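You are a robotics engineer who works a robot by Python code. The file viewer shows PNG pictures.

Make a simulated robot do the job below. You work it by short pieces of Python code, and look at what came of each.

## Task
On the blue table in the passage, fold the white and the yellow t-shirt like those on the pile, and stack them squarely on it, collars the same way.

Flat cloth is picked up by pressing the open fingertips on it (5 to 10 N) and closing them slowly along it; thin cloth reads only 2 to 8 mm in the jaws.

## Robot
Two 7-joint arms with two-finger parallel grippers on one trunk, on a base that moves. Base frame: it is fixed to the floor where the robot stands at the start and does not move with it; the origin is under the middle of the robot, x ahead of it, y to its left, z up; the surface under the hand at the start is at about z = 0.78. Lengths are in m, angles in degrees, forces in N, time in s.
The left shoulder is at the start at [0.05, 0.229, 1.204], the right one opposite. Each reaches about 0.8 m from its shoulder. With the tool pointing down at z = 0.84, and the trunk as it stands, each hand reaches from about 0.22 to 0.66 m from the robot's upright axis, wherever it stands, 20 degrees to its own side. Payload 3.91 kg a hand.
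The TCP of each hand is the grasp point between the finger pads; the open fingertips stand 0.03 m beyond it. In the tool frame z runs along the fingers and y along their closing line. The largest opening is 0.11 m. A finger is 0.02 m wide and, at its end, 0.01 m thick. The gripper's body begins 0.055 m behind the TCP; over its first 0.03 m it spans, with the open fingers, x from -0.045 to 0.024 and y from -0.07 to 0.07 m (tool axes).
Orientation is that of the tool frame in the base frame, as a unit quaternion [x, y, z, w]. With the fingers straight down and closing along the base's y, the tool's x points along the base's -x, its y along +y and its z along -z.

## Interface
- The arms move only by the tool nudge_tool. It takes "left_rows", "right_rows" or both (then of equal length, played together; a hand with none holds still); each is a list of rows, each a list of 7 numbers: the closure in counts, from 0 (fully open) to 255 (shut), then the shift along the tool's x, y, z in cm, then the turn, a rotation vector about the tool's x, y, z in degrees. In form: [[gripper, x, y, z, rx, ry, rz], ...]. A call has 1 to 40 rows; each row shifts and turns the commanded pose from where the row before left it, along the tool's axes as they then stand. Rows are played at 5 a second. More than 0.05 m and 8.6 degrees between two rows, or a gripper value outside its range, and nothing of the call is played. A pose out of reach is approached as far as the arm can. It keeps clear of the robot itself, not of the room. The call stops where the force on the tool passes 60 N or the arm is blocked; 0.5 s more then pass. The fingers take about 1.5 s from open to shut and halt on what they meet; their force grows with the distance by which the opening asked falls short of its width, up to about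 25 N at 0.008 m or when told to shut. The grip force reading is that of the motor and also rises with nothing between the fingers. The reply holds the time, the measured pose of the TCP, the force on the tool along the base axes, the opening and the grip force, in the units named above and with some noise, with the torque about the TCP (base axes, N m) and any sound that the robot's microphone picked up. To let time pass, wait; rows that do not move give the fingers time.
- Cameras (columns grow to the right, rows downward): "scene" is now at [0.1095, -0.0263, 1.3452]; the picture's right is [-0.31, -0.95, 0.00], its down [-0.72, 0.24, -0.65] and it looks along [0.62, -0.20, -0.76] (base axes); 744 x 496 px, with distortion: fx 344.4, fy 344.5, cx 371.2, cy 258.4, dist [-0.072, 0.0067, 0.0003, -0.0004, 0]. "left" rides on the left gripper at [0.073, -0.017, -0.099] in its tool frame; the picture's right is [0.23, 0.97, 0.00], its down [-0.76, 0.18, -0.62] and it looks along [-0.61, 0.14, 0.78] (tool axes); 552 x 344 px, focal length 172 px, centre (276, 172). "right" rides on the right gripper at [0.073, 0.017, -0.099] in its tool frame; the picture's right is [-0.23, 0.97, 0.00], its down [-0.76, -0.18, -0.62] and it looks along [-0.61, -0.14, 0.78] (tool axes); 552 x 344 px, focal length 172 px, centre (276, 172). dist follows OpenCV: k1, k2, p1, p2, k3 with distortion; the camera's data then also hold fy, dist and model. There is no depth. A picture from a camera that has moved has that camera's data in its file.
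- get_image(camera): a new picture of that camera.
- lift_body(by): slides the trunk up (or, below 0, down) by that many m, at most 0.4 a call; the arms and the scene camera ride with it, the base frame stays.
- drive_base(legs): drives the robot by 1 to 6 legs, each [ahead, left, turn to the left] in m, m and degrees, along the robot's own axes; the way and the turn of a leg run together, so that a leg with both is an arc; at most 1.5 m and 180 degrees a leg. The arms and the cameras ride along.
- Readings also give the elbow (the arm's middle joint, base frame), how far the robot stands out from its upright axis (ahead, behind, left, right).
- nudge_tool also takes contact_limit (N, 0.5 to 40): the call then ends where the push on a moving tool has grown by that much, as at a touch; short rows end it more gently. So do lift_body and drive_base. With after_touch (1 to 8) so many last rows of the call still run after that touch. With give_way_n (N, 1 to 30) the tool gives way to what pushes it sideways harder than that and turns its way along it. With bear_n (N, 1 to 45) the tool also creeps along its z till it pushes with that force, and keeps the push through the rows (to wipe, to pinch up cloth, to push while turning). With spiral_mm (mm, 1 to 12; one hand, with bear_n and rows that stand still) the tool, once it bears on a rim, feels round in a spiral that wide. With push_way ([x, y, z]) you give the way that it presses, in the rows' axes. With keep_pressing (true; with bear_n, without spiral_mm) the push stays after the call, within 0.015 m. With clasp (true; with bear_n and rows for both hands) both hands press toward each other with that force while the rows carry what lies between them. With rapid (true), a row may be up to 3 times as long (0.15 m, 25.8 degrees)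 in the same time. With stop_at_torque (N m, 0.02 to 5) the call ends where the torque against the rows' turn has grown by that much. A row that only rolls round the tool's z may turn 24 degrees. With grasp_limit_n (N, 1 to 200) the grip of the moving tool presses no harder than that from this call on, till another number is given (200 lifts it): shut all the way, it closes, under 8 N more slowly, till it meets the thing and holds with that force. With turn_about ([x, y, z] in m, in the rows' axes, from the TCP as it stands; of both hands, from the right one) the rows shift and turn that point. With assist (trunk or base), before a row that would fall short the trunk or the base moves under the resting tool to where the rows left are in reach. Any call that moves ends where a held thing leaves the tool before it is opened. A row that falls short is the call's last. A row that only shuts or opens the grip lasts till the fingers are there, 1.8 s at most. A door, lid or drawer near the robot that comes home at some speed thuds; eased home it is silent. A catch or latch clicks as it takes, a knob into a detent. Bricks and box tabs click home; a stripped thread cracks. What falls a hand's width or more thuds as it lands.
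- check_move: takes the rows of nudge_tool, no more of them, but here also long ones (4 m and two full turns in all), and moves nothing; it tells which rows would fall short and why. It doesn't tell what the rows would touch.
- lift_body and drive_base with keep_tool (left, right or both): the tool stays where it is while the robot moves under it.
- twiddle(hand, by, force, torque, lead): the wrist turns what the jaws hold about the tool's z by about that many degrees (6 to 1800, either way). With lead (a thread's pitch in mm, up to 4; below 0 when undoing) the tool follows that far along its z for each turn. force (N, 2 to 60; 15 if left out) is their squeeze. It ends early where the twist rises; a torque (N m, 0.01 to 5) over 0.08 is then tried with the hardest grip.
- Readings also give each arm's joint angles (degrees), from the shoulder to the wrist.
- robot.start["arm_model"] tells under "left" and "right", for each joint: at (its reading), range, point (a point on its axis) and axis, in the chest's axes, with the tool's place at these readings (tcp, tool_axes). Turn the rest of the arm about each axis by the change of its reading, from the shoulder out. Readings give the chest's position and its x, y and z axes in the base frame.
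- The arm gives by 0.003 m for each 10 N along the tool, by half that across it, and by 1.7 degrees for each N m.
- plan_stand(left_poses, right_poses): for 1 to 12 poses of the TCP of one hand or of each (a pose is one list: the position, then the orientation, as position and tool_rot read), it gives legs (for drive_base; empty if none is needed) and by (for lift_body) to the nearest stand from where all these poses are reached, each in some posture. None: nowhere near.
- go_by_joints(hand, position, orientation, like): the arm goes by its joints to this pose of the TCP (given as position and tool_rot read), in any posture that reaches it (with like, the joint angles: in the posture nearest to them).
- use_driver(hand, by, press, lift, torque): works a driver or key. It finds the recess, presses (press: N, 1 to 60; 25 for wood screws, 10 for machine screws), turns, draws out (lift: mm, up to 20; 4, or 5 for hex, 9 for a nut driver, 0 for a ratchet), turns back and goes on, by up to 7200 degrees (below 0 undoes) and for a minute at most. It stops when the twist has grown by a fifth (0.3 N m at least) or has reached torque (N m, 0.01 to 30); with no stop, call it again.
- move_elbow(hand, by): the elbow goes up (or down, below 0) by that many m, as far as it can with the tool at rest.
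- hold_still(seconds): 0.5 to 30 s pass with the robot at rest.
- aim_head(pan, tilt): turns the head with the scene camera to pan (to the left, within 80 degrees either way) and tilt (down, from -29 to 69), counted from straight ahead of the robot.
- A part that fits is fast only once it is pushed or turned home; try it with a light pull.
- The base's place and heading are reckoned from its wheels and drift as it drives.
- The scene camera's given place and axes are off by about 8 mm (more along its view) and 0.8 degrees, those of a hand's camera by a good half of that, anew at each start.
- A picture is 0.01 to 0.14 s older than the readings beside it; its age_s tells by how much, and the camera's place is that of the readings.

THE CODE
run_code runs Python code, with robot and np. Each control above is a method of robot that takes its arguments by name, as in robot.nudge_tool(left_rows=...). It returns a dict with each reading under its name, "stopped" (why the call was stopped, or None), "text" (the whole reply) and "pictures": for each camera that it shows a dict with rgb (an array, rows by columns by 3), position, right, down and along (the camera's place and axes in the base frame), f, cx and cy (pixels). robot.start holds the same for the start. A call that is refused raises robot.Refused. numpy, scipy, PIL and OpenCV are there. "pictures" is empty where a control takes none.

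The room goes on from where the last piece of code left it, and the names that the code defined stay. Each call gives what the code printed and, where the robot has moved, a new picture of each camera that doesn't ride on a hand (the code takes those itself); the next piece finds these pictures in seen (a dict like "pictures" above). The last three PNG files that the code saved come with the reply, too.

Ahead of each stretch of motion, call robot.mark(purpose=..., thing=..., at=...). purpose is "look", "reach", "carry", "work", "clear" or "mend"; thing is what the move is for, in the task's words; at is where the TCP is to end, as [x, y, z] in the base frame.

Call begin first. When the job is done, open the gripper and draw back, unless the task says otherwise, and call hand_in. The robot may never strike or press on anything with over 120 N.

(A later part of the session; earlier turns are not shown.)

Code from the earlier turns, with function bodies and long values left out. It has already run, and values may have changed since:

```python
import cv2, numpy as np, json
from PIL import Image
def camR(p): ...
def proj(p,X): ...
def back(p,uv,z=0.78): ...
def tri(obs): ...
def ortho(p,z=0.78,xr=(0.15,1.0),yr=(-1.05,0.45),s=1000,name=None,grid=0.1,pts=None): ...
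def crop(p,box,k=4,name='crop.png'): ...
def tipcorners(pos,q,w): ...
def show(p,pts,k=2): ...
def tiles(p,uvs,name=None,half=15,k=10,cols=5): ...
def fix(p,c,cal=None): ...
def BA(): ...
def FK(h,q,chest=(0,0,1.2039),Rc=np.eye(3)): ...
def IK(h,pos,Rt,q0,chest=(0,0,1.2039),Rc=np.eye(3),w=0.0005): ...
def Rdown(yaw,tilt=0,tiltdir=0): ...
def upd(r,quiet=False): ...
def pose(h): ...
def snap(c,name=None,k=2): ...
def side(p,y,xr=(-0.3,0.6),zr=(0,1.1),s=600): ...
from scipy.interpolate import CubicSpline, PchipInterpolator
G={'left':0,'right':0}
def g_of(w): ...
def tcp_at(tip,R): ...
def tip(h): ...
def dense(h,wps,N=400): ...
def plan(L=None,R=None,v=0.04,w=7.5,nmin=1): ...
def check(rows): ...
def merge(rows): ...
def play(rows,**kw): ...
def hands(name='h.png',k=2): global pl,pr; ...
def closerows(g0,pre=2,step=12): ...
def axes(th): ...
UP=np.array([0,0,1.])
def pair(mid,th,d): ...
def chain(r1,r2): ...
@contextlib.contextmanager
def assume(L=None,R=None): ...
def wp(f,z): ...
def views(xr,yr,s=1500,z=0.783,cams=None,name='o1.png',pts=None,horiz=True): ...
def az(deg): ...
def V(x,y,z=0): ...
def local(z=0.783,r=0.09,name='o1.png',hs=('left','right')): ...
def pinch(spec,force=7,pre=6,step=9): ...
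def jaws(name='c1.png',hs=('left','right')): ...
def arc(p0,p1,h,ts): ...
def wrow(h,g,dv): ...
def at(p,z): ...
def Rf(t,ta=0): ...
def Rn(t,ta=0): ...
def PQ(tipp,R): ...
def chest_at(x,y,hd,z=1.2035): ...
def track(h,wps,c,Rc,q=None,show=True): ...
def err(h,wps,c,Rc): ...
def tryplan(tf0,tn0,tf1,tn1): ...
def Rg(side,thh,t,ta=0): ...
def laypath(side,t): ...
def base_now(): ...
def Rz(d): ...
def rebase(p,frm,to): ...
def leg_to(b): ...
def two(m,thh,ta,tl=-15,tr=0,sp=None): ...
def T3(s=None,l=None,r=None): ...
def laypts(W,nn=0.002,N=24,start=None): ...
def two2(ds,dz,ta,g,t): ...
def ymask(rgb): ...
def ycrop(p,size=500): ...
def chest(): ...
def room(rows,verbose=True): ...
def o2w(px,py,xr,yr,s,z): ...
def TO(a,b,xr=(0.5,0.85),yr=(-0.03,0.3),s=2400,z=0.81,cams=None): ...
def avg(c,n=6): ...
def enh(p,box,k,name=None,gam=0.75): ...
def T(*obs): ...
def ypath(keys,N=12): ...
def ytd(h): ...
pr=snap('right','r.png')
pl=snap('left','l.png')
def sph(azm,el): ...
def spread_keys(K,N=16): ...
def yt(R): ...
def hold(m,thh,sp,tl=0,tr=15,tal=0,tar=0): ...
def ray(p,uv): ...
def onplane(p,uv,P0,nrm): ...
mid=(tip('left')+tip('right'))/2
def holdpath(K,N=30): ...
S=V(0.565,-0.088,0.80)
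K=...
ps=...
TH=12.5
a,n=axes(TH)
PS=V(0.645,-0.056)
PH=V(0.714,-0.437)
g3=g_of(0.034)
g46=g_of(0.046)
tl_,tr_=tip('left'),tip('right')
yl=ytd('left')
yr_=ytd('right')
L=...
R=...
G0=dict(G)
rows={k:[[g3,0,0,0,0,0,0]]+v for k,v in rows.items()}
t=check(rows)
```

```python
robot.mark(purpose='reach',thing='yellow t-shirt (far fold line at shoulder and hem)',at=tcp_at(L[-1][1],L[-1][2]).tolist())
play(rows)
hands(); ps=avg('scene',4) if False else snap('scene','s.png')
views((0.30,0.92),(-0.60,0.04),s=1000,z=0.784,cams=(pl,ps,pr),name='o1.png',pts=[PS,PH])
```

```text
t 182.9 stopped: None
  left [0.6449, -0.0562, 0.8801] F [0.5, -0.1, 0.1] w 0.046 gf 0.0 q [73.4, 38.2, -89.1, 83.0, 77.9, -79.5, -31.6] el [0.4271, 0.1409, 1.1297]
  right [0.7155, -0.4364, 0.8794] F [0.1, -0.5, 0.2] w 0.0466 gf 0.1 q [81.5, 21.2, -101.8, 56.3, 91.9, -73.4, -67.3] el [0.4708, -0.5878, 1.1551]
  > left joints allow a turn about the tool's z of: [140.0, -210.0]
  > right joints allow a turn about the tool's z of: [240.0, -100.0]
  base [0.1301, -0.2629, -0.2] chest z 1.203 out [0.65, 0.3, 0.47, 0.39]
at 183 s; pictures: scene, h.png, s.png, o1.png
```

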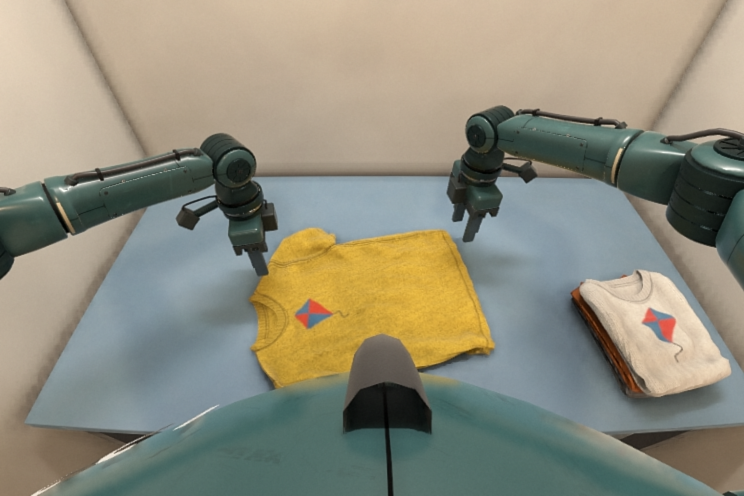

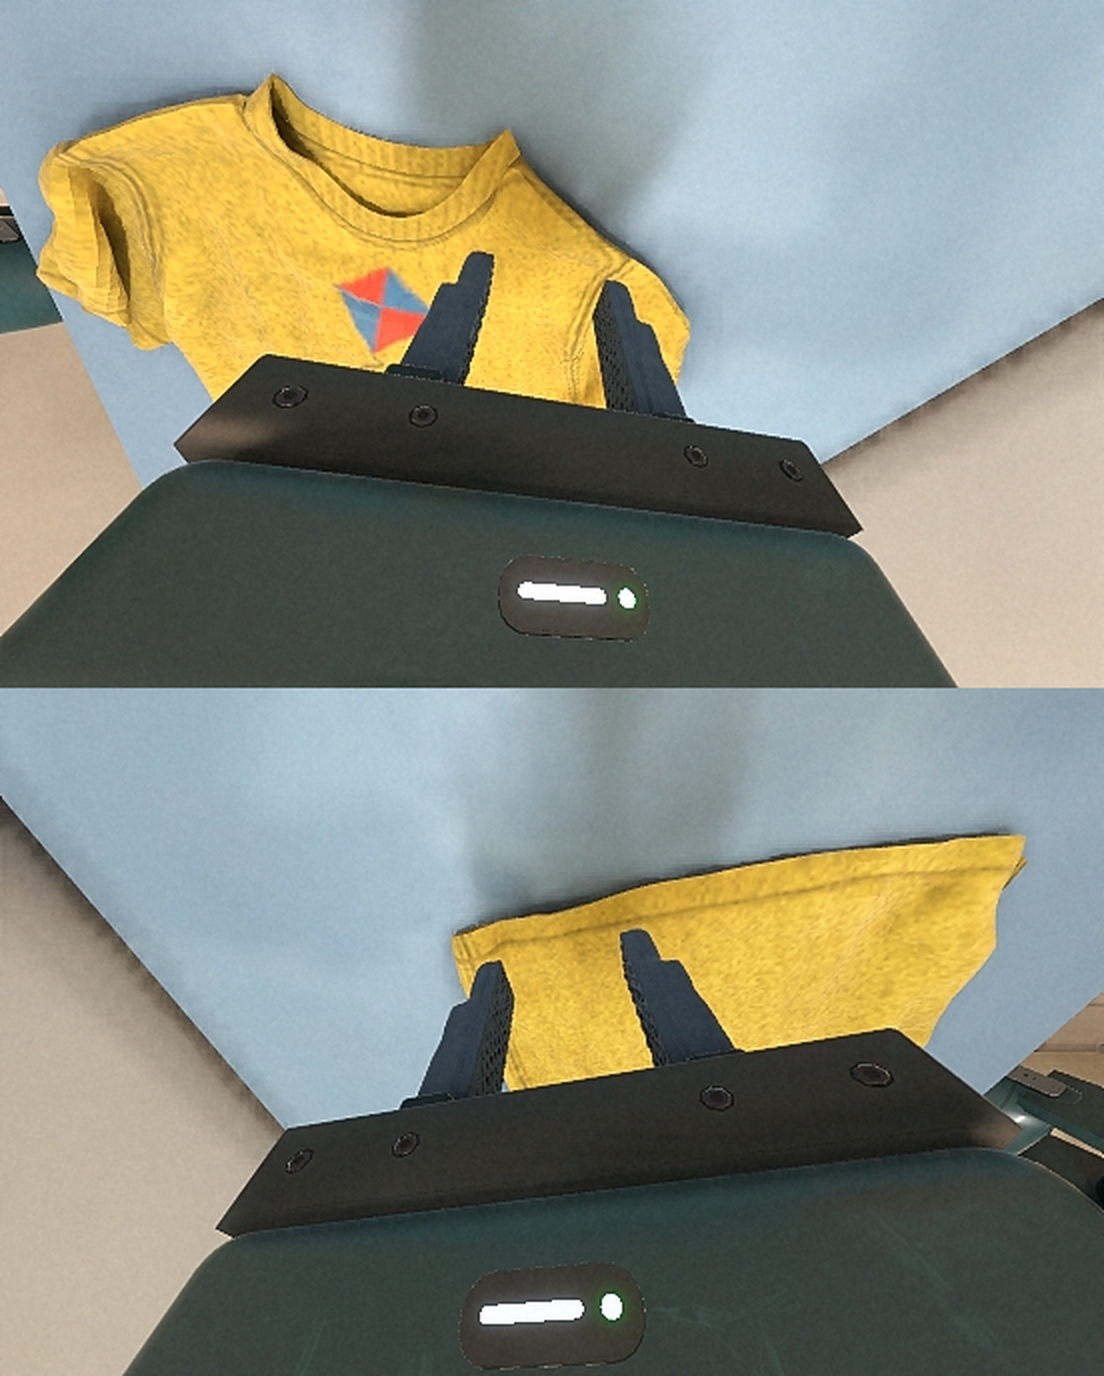

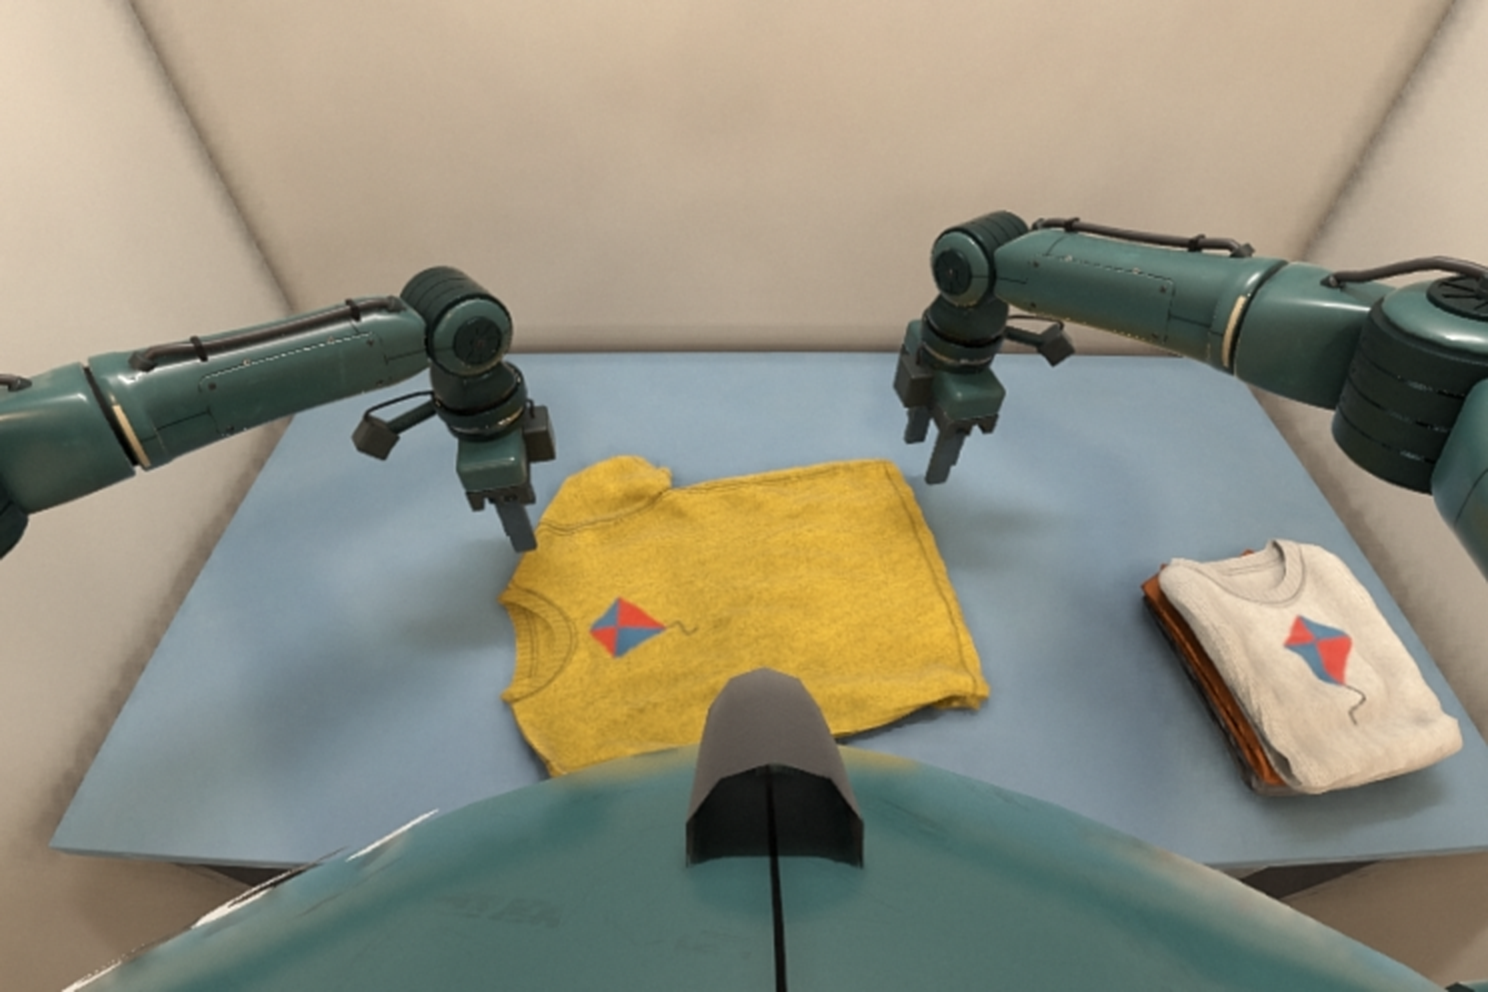

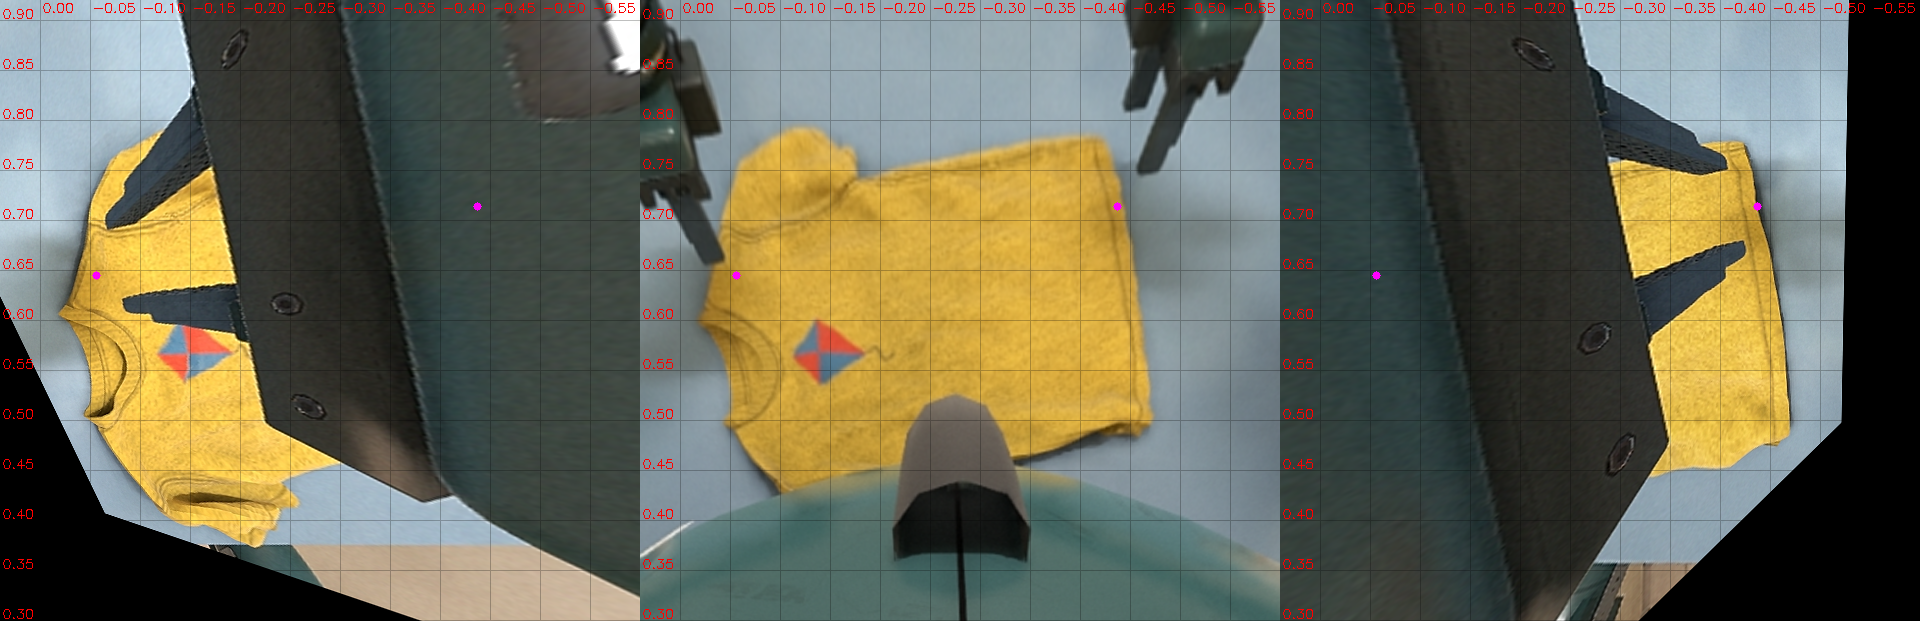

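```python
psa=avg('scene',4)
ortho(psa,z=0.786,xr=(0.40,0.82),yr=(-0.52,0.02),s=2400,name='o1.png',grid=0.02,pts=[PS,PH])
im1=ortho(pl,z=0.786,xr=(0.42,0.80),yr=(-0.22,0.02),s=2400,grid=0.02,pts=[PS]); im2=ortho(pr,z=0.786,xr=(0.42,0.80),yr=(-0.52,-0.28),s=2400,grid=0.02,pts=[PH])
Image.fromarray(np.hstack([im1[:910],im2[:910]])).save('o2.png')
```

```text
at 183 s; pictures: o1.png, o2.png
```

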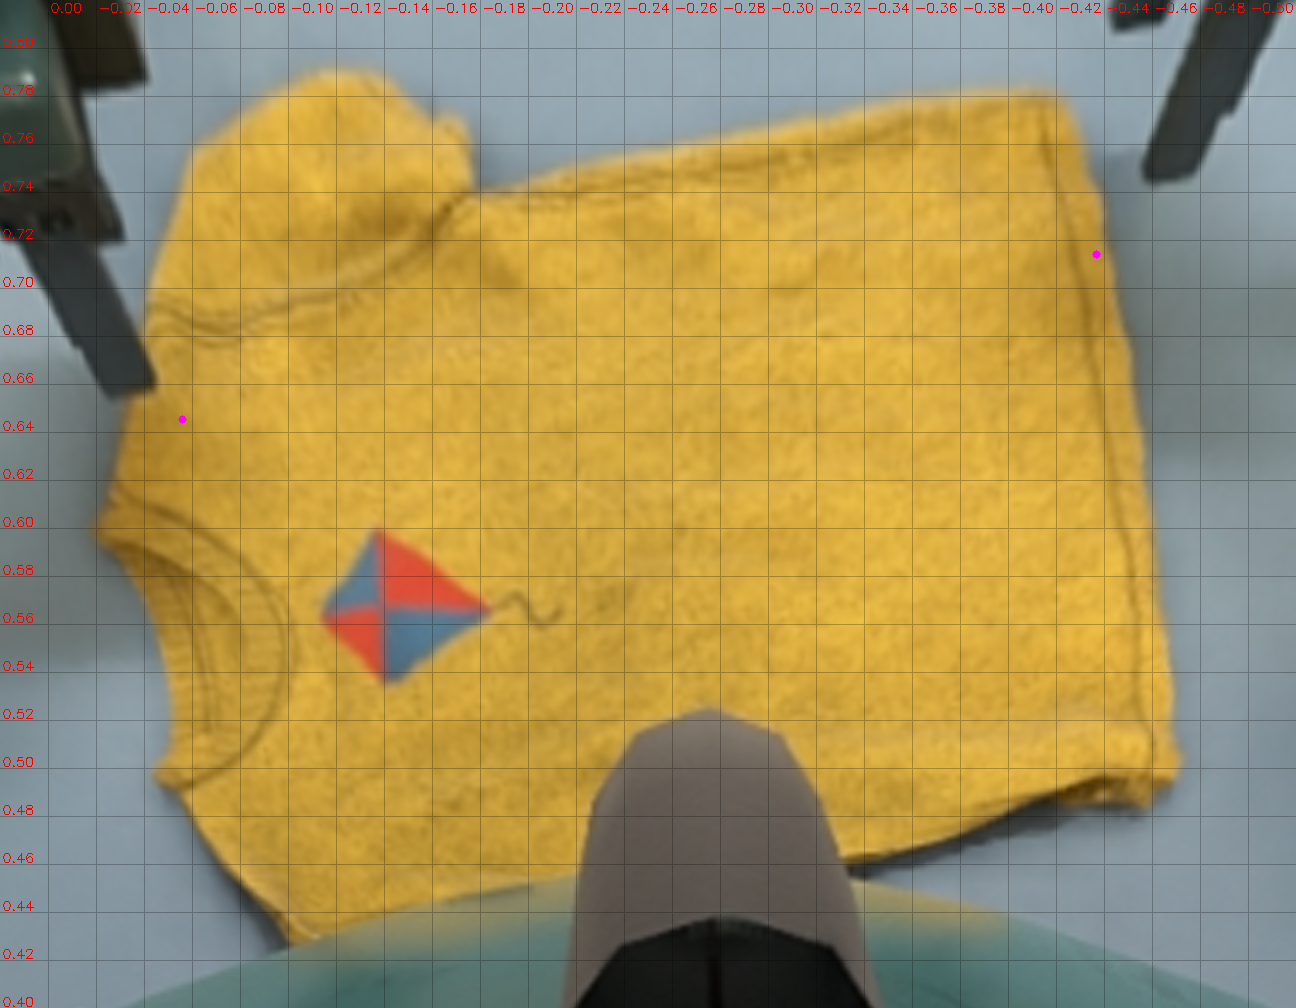

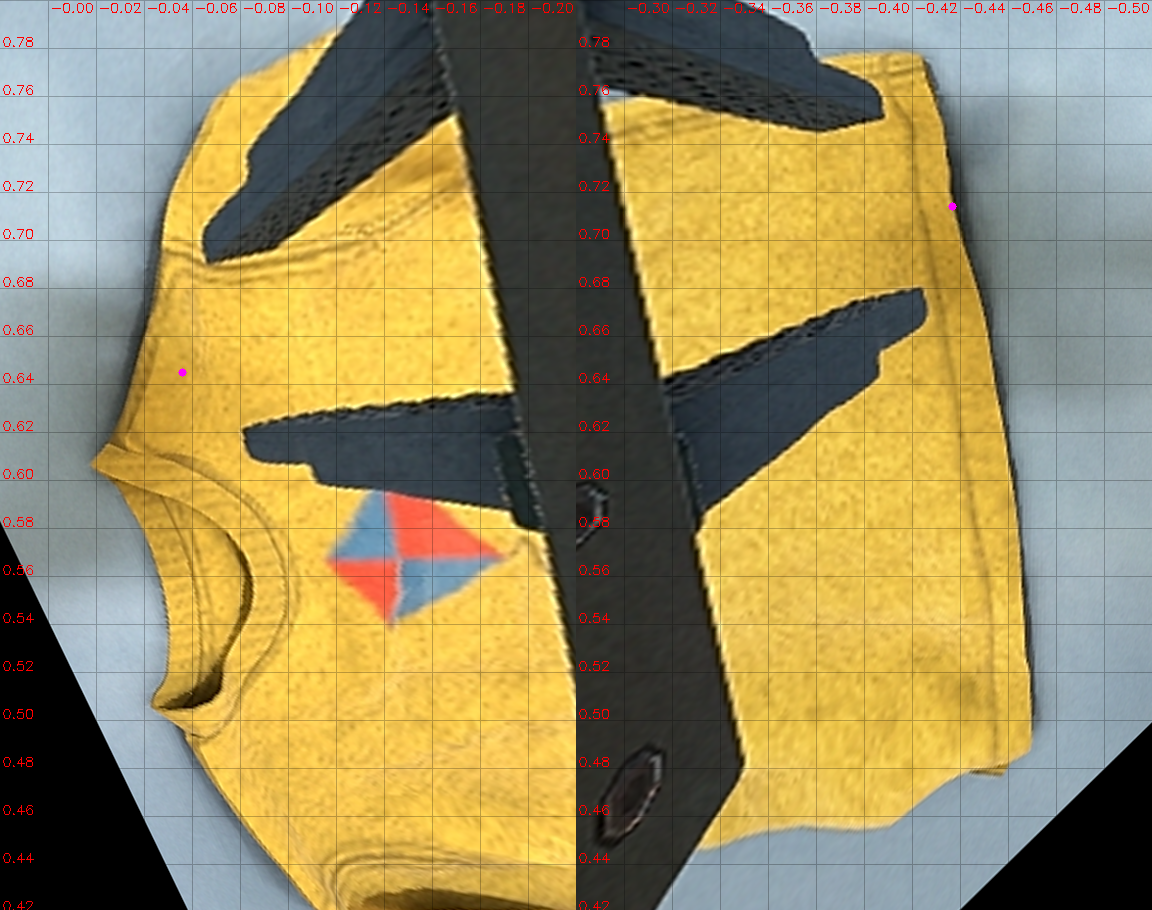

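```python
PS=V(0.649,-0.062); PH=V(0.697,-0.425)
L=[(0.6,at(PS,0.812),Rdown(100),g46),(1,at(PS,0.794),Rdown(100),g46)]
R=[(0.6,at(PH,0.81),Rdown(280),g46),(1,at(PH,0.790),Rdown(280),g46)]
robot.mark(purpose='reach',thing='yellow t-shirt (pinch the far fold line)',at=tcp_at(at(PS,0.784),Rdown(100)).tolist())
play(plan(L,R,v=0.02))
hands(); local(z=0.786,r=0.07)
print(tip('left'),tip('right'))
```

```text
t 184.3 stopped: None
  left [0.6497, -0.0621, 0.8238] F [0.7, 0.0, 0.2] w 0.046 gf 0.2 q [68.0, 34.0, -90.2, 75.3, 75.3, -73.5, -36.3] el [0.4301, 0.121, 1.1039]
  right [0.6972, -0.4245, 0.8203] F [-0.2, -0.2, 0.1] w 0.0466 gf 0.0 q [76.2, 19.6, -104.6, 56.2, 89.4, -66.7, -62.0] el [0.4669, -0.5799, 1.1279]
  > left joints allow a turn about the tool's z of: [130.0, -210.0]
  > right joints allow a turn about the tool's z of: [230.0, -110.0]
  base [0.1301, -0.2629, -0.2] chest z 1.2048 out [0.63, 0.3, 0.45, 0.39]
[ 0.65  -0.062  0.794] [ 0.697 -0.424  0.79 ]
at 184 s; pictures: scene, h.png, o1.png
```

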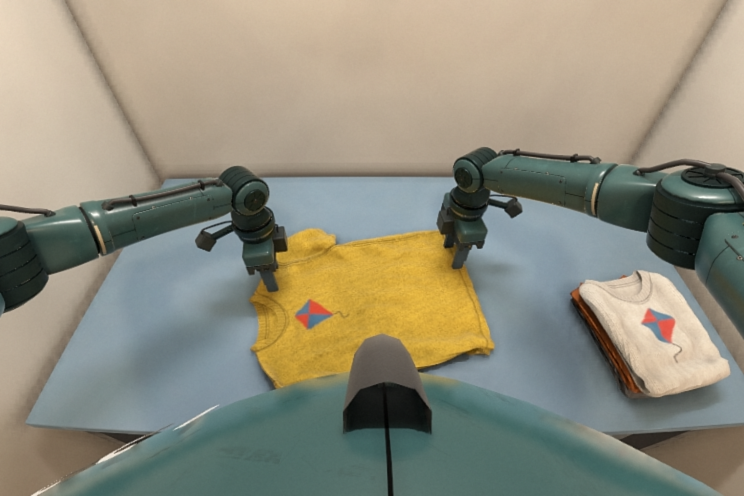

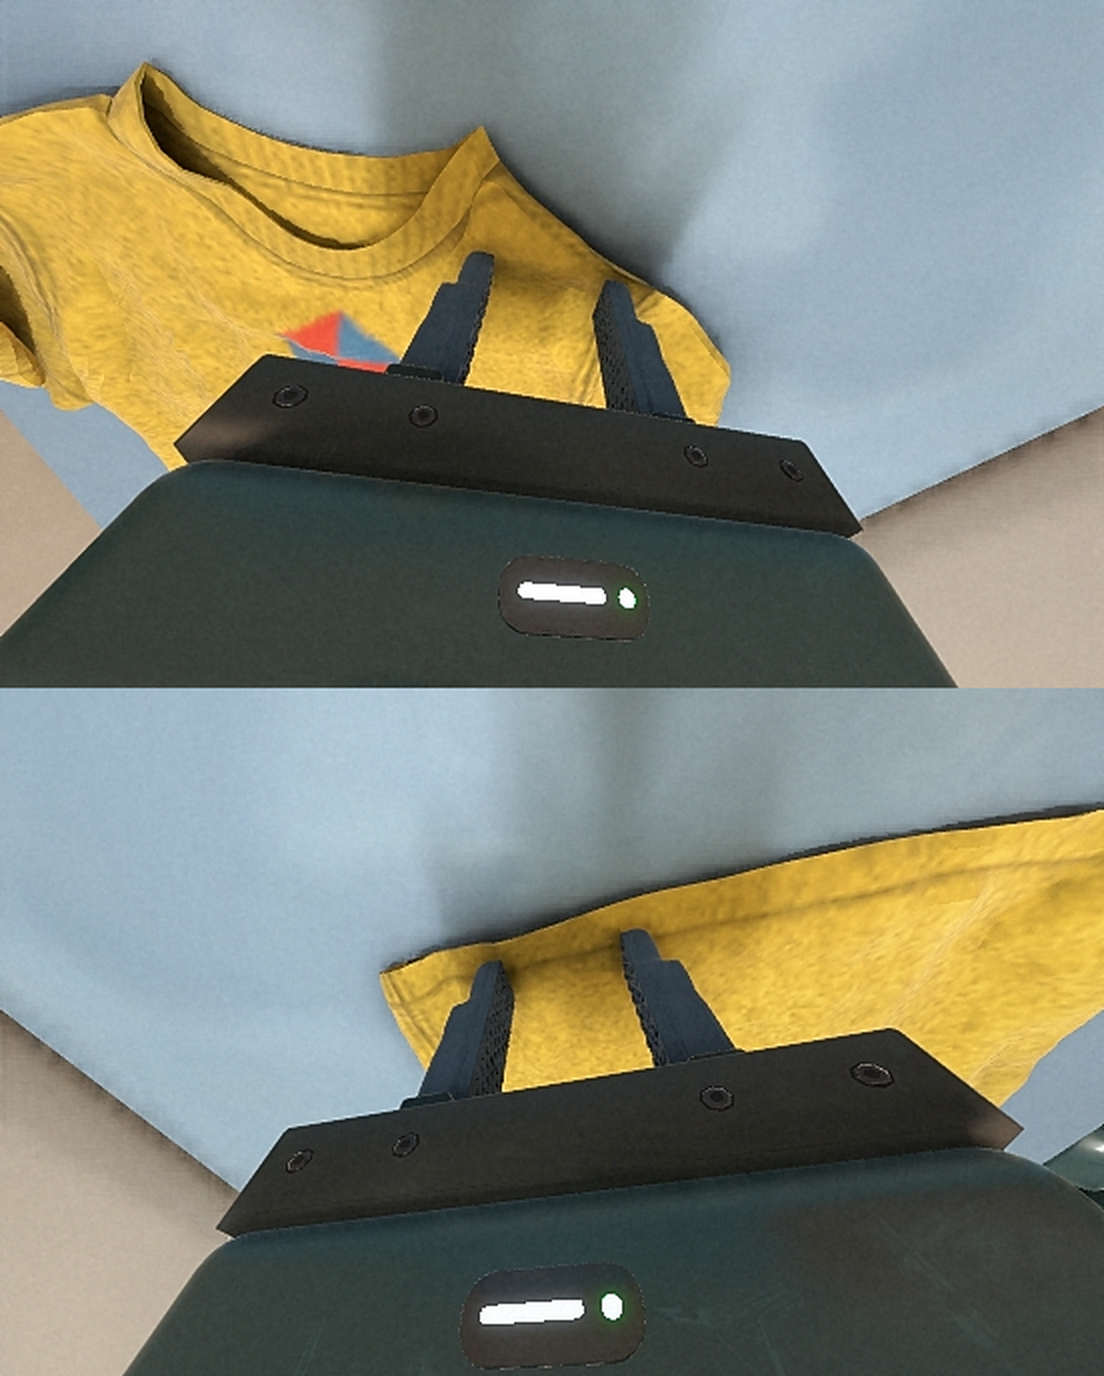

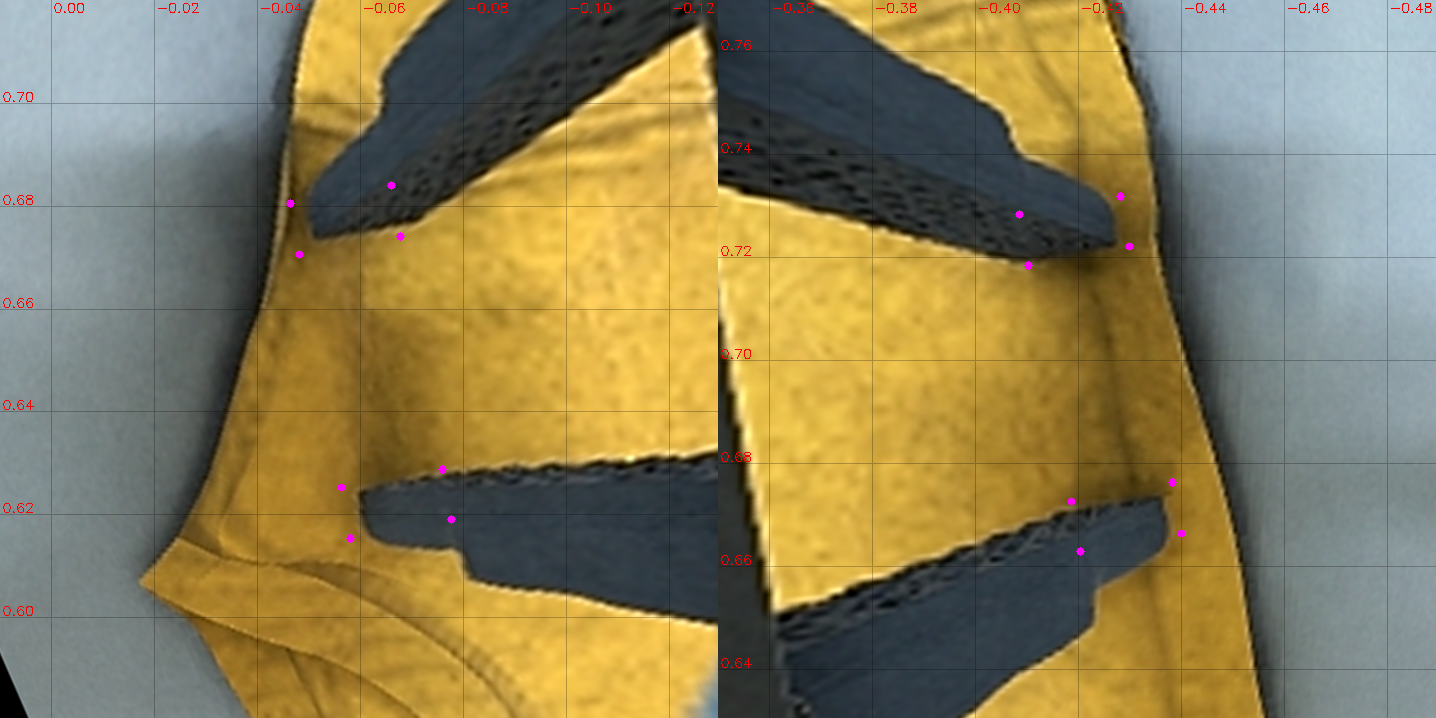

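```python
a,n=axes(10)
pinch({'left':dict(shift=a*0.003-UP*0.004),'right':dict(shift=-UP*0.004)},force=7,pre=5)
hands(); jaws(); print(tip('left'),tip('right'))
```

```text
t 194.3 stopped: None
  left [0.6502, -0.0652, 0.8134] F [0.9, 0.0, 6.8] w 0.0055 gf 4.6 q [66.8, 33.1, -90.1, 73.8, 74.4, -72.1, -36.8] el [0.43, 0.1171, 1.098]
  right [0.6966, -0.4241, 0.8095] F [-1.5, -0.6, 7.5] w 0.0048 gf 6.3 q [74.6, 18.6, -104.1, 54.0, 88.9, -66.1, -62.7] el [0.467, -0.5739, 1.1201]
  > left joints allow a turn about the tool's z of: [130.0, -210.0]
  > right joints allow a turn about the tool's z of: [230.0, -110.0]
  base [0.1301, -0.2629, -0.2] chest z 1.2048 out [0.63, 0.3, 0.44, 0.38]
[ 0.65  -0.065  0.783] [ 0.697 -0.424  0.78 ]
at 194 s; pictures: scene, h.png, c1.png
```

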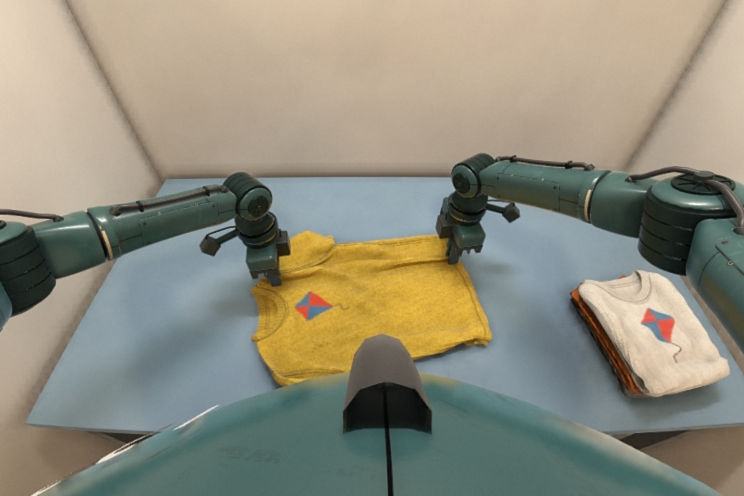

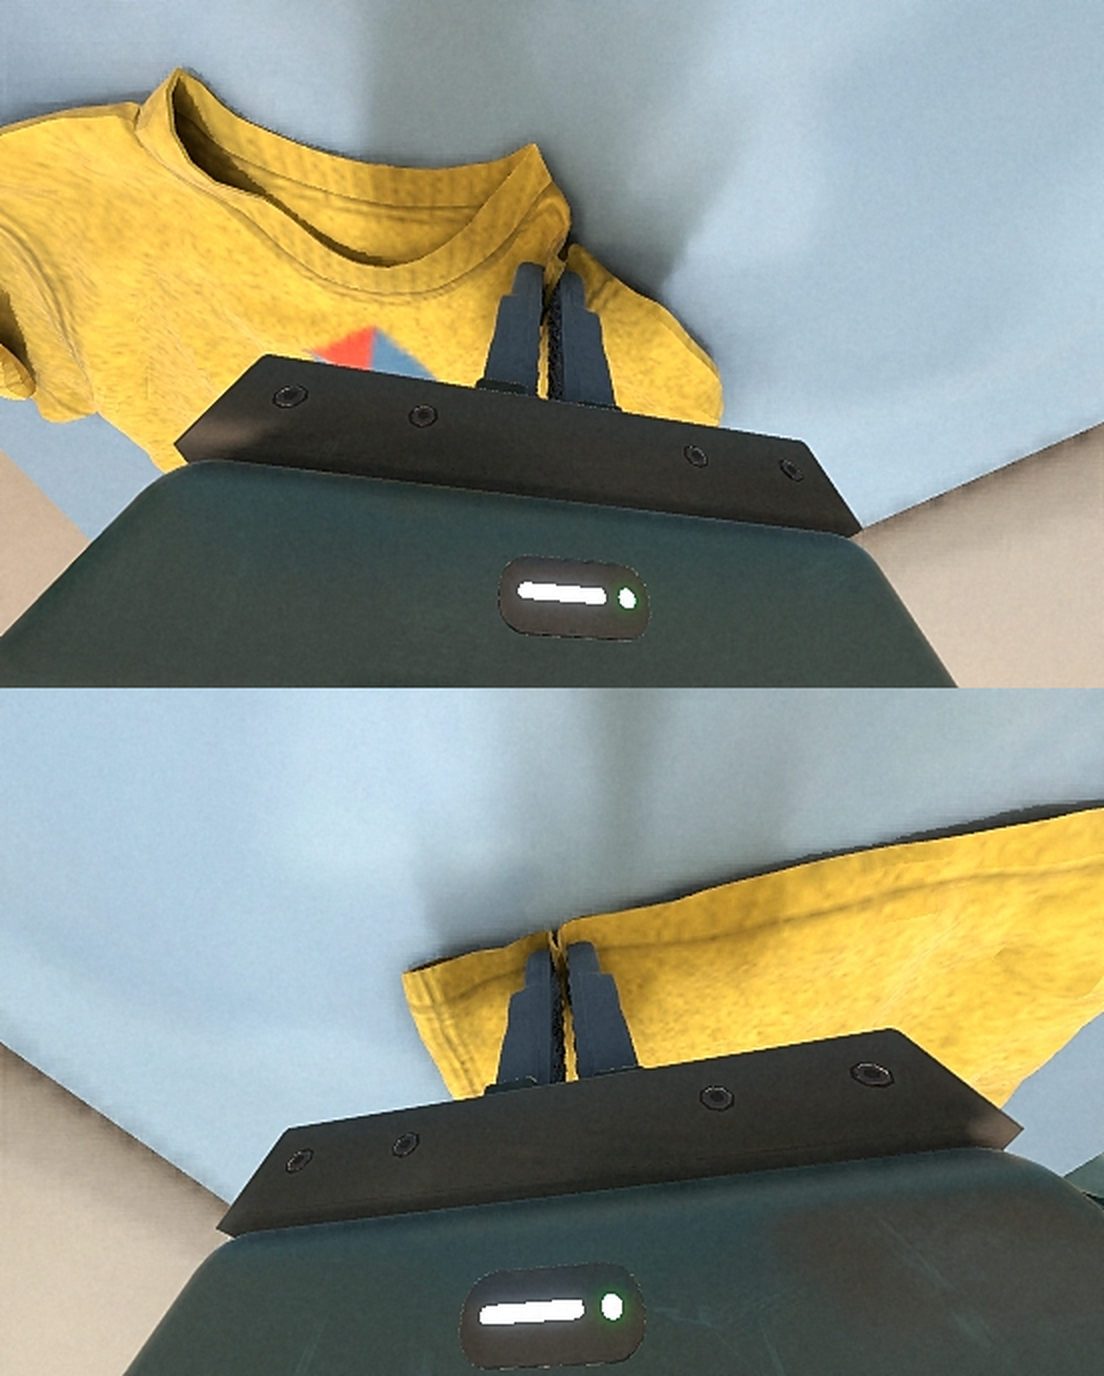

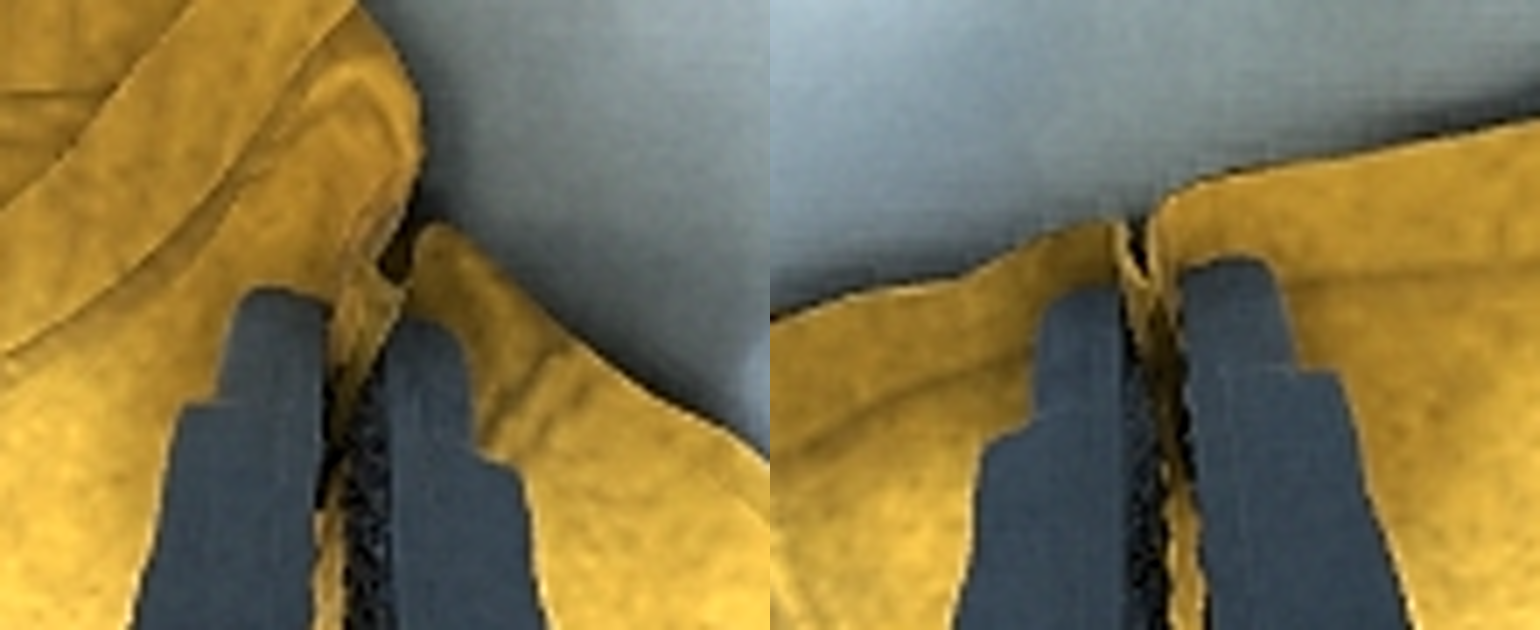

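```python
th=13; a_,n_=axes(th)
tl0,tr0=tip('left'),tip('right'); d=tr0-tl0; sepW=np.linalg.norm(d[:2]); th0=np.degrees(np.arctan2(d[1],d[0]))+90; print(sepW,th0)
P1=V(0.422,-0.090)
def w1(pL,thh,tilt,yawoff=0,dz=-0.004,sp=None):
    a,n=axes(thh)
    return (pL,Rdown(thh+90+yawoff,tilt,thh)),(pL+a*(sp or sepW)+UP*dz,Rdown(thh+270+yawoff,tilt,thh))
def w1path(K,N=20):
    ts=[k[0] for k in K]; f=PchipInterpolator(ts,np.array([np.r_[k[1],k[2:]] for k in K])); L=[];R=[]
    for t in np.linspace(0,1,N+1)[1:]:
        v=f(t); l,r_=w1(v[:3],*v[3:]); L.append((t,*l,255)); R.append((t,*r_,255))
    return L,R
top=at(P1+n_*0.305,1.135)
K=[(0,tl0,th0,0,10-th0),(0.15,tl0+UP*0.045,th0,3,10-th0),(0.55,at(tl0*0.6+top*0.4,0.985),10,22,1),(1,top,th,42,0)]
L,R=w1path(K)
rows=plan(L,R,v=0.028,w=5)
t=check(rows); o=room(rows)
if 'every row is in reach' in t:
    robot.mark(purpose='work',thing='yellow t-shirt (fold the first side)',at=tcp_at(L[-1][1],L[-1][2]).tolist())
    play(rows); hands(); ps=snap('scene','s.png')
```

```text
0.36171372423055 7.3542579272835695
CHECK n= 14 every row is in reach
ROOM left elbow y 0.142..0.181 zmin 1.13 hand y -0.124..0.052 xmax 0.763 zmin 0.847 ikerr 0.00 qend [ 95  48 -80 104  58 -87 -23]
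ROOM right elbow y -0.636..-0.611 zmin 1.16 hand y -0.518..-0.330 xmax 0.844 zmin 0.843 ikerr 0.00 qend [103  29 -94  79  73 -62 -47]
t 197.6 stopped: None
  left [0.7012, -0.0274, 1.1536] F [0.6, -1.4, 0.4] w 0.0048 gf 3.3 q [95.0, 47.4, -80.1, 103.8, 57.5, -87.1, -22.9] el [0.404, 0.1803, 1.2289]
  right [0.7811, -0.3778, 1.1501] F [-1.1, 0.5, 0.0] w 0.0044 gf 5.4 q [103.2, 28.8, -94.8, 79.9, 73.2, -61.3, -45.9] el [0.453, -0.6259, 1.2679]
  > left joints allow a turn about the tool's z of: [150.0, -230.0]
  > right joints allow a turn about the tool's z of: [270.0, -120.0]
  base [0.1301, -0.2629, -0.2] chest z 1.2058 out [0.69, 0.3, 0.51, 0.43]
at 199 s; pictures: scene, h.png, s.png
```

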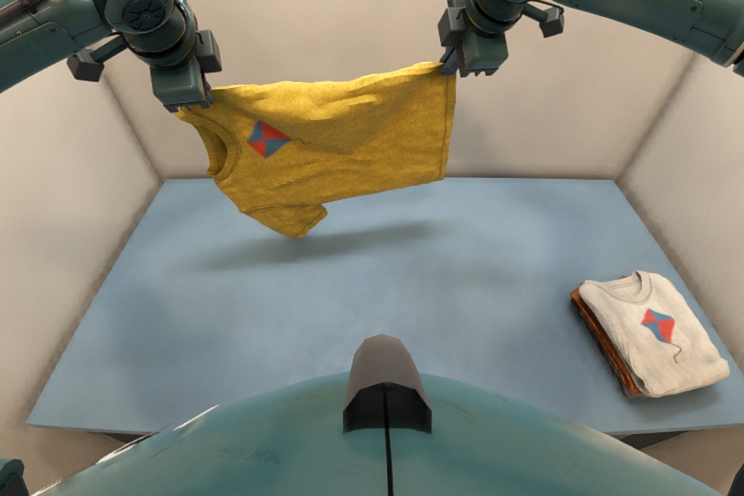

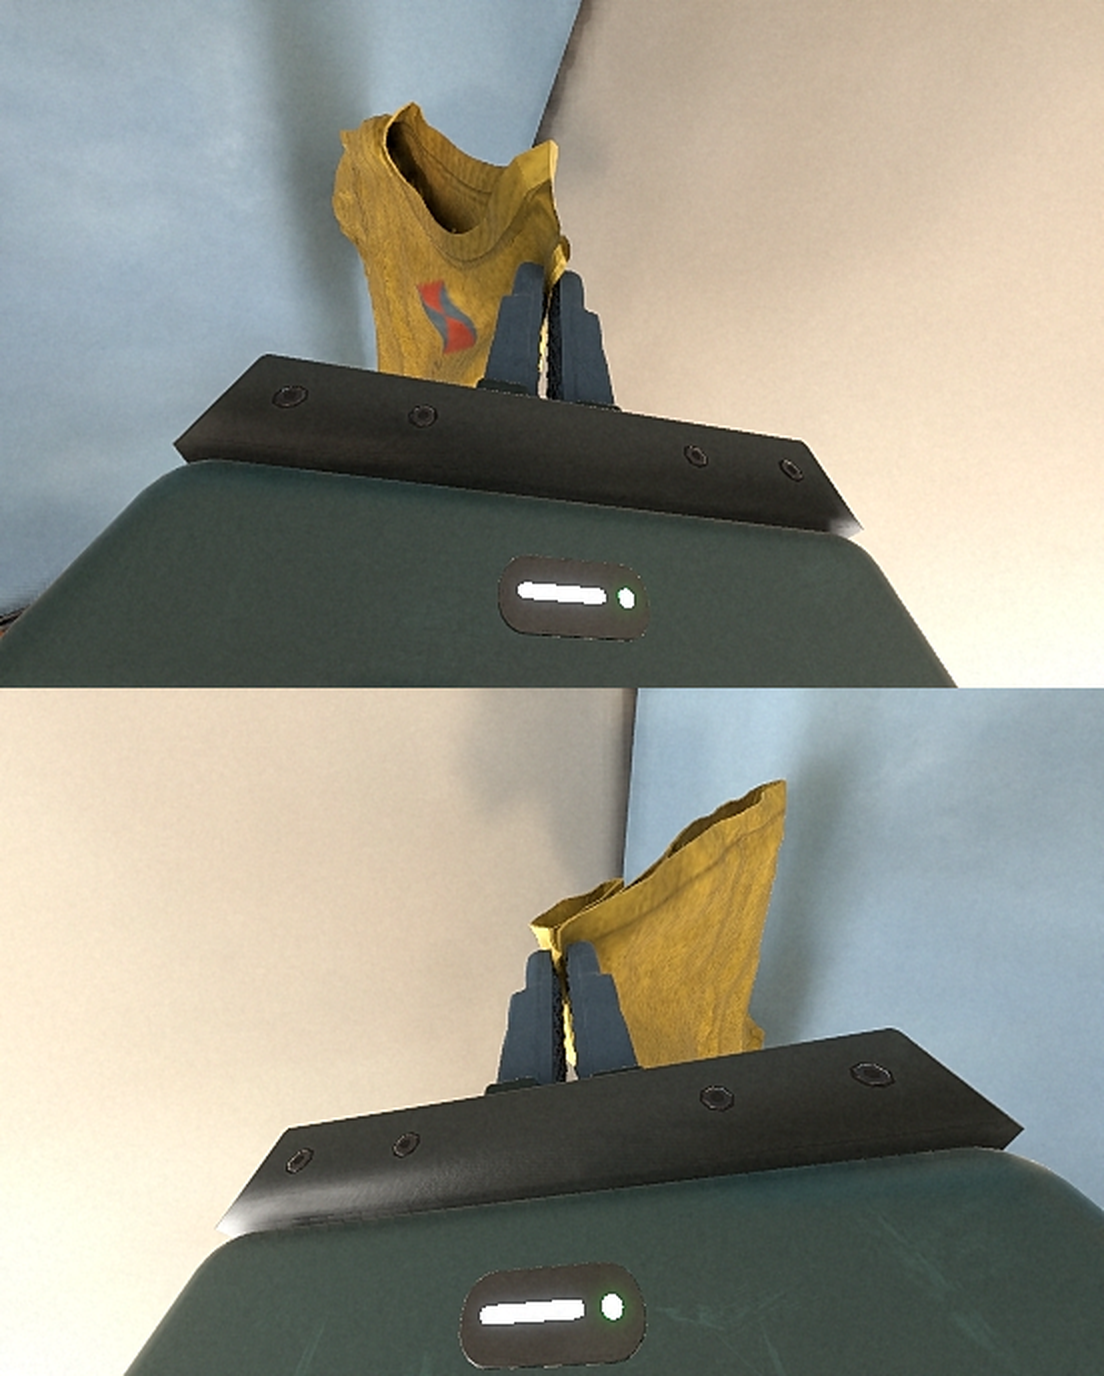

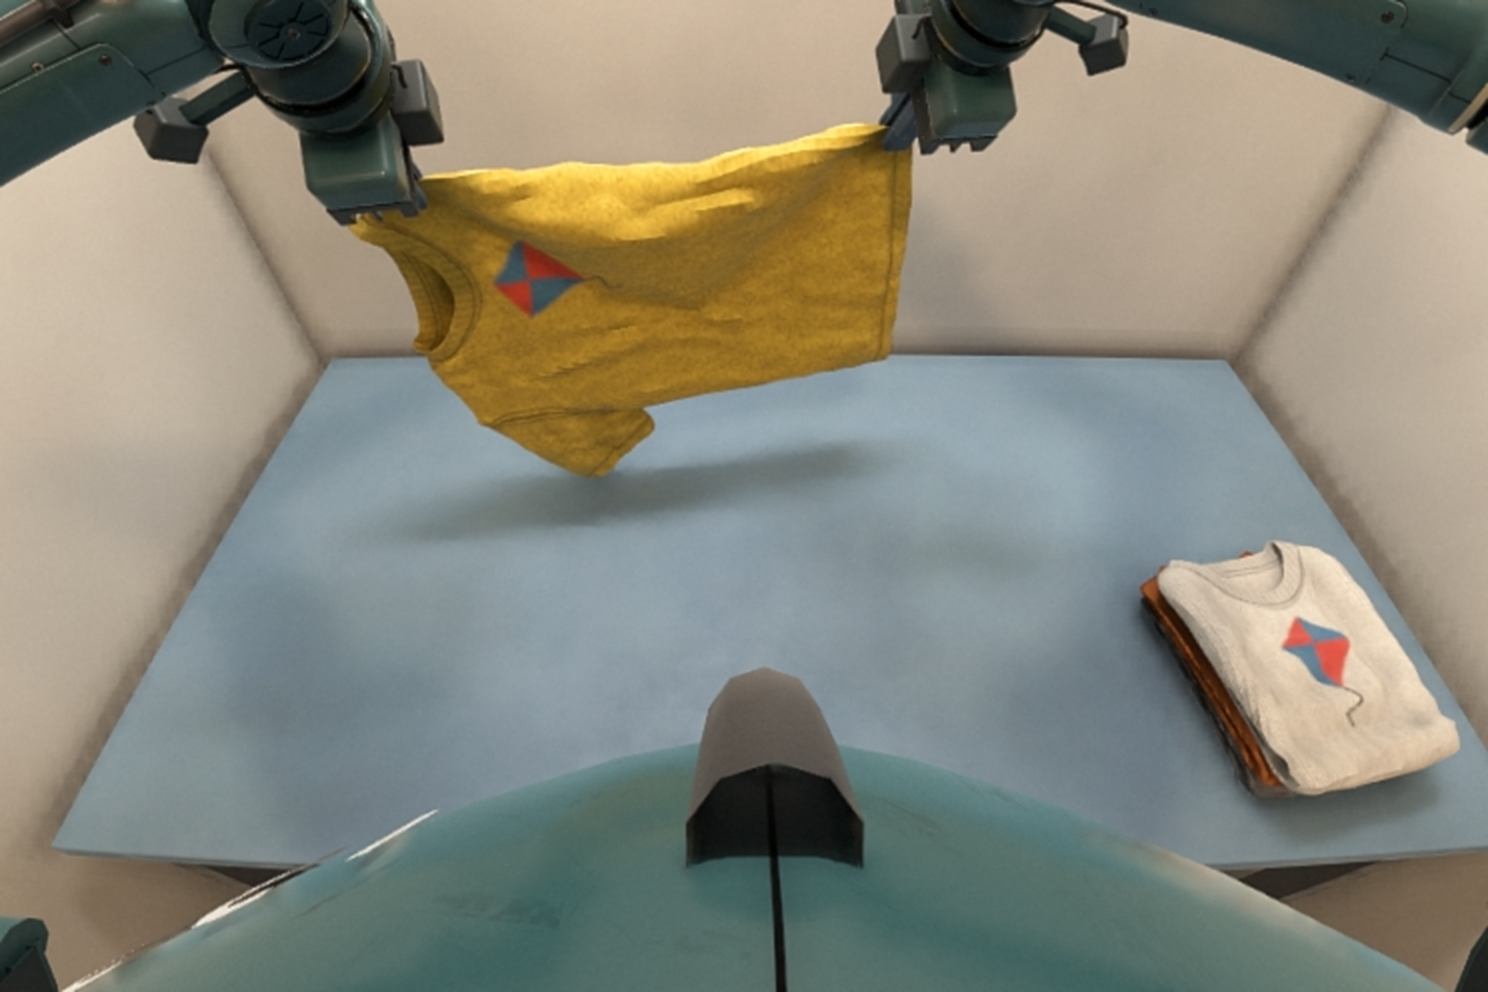

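```python
for nm,uv in dict(sleeve=(598,476),cuffin=(654,425),armpit=(645,408),hem=(888,358),armtop=(482,424),neck=(415,347)).items():
    P=onplane(ps,np.array(uv)/2,tip('left')+n_*0.01,n_); print(nm,P.round(3),'a %.3f'%((P-tip('left'))@a_))
print('shadow',back(ps,(598/2,492/2)))
K=[(0,tip('left'),th,42,0),(0.12,at(P1+n_*0.290,1.085),th,42,0),(0.36,at(P1+n_*0.225,1.005),th,42,0),(0.65,at(P1+n_*0.12,0.895),th,42,0),(0.86,at(P1+n_*0.045,0.828),th,42,0),(1,at(P1,0.799),th,42,0)]
L,R=w1path(K)
rows=plan(L,R,v=0.022,w=5)
t=check(rows); o=room(rows)
```

```text
sleeve [ 0.749 -0.099  0.799] a 0.081
cuffin [ 0.764 -0.165  0.859] a 0.149
armpit [ 0.762 -0.159  0.883] a 0.142
hem [ 0.82  -0.409  0.899] a 0.398
armtop [ 0.727 -0.005  0.897] a -0.015
neck [0.72  0.023 0.994] a -0.045
shadow [ 0.742 -0.097  0.78 ]
CHECK n= 22 every row is in reach
ROOM left elbow y 0.162..0.205 zmin 1.03 hand y -0.173..0.048 xmax 0.746 zmin 0.759 ikerr 0.00 qend [  45   43 -115  134  -10 -101   28]
ROOM right elbow y -0.741..-0.642 zmin 1.10 hand y -0.555..-0.334 xmax 0.827 zmin 0.755 ikerr 0.00 qend [  57   56 -114  127   -7  -61    6]
at 199 s; pictures: scene
```

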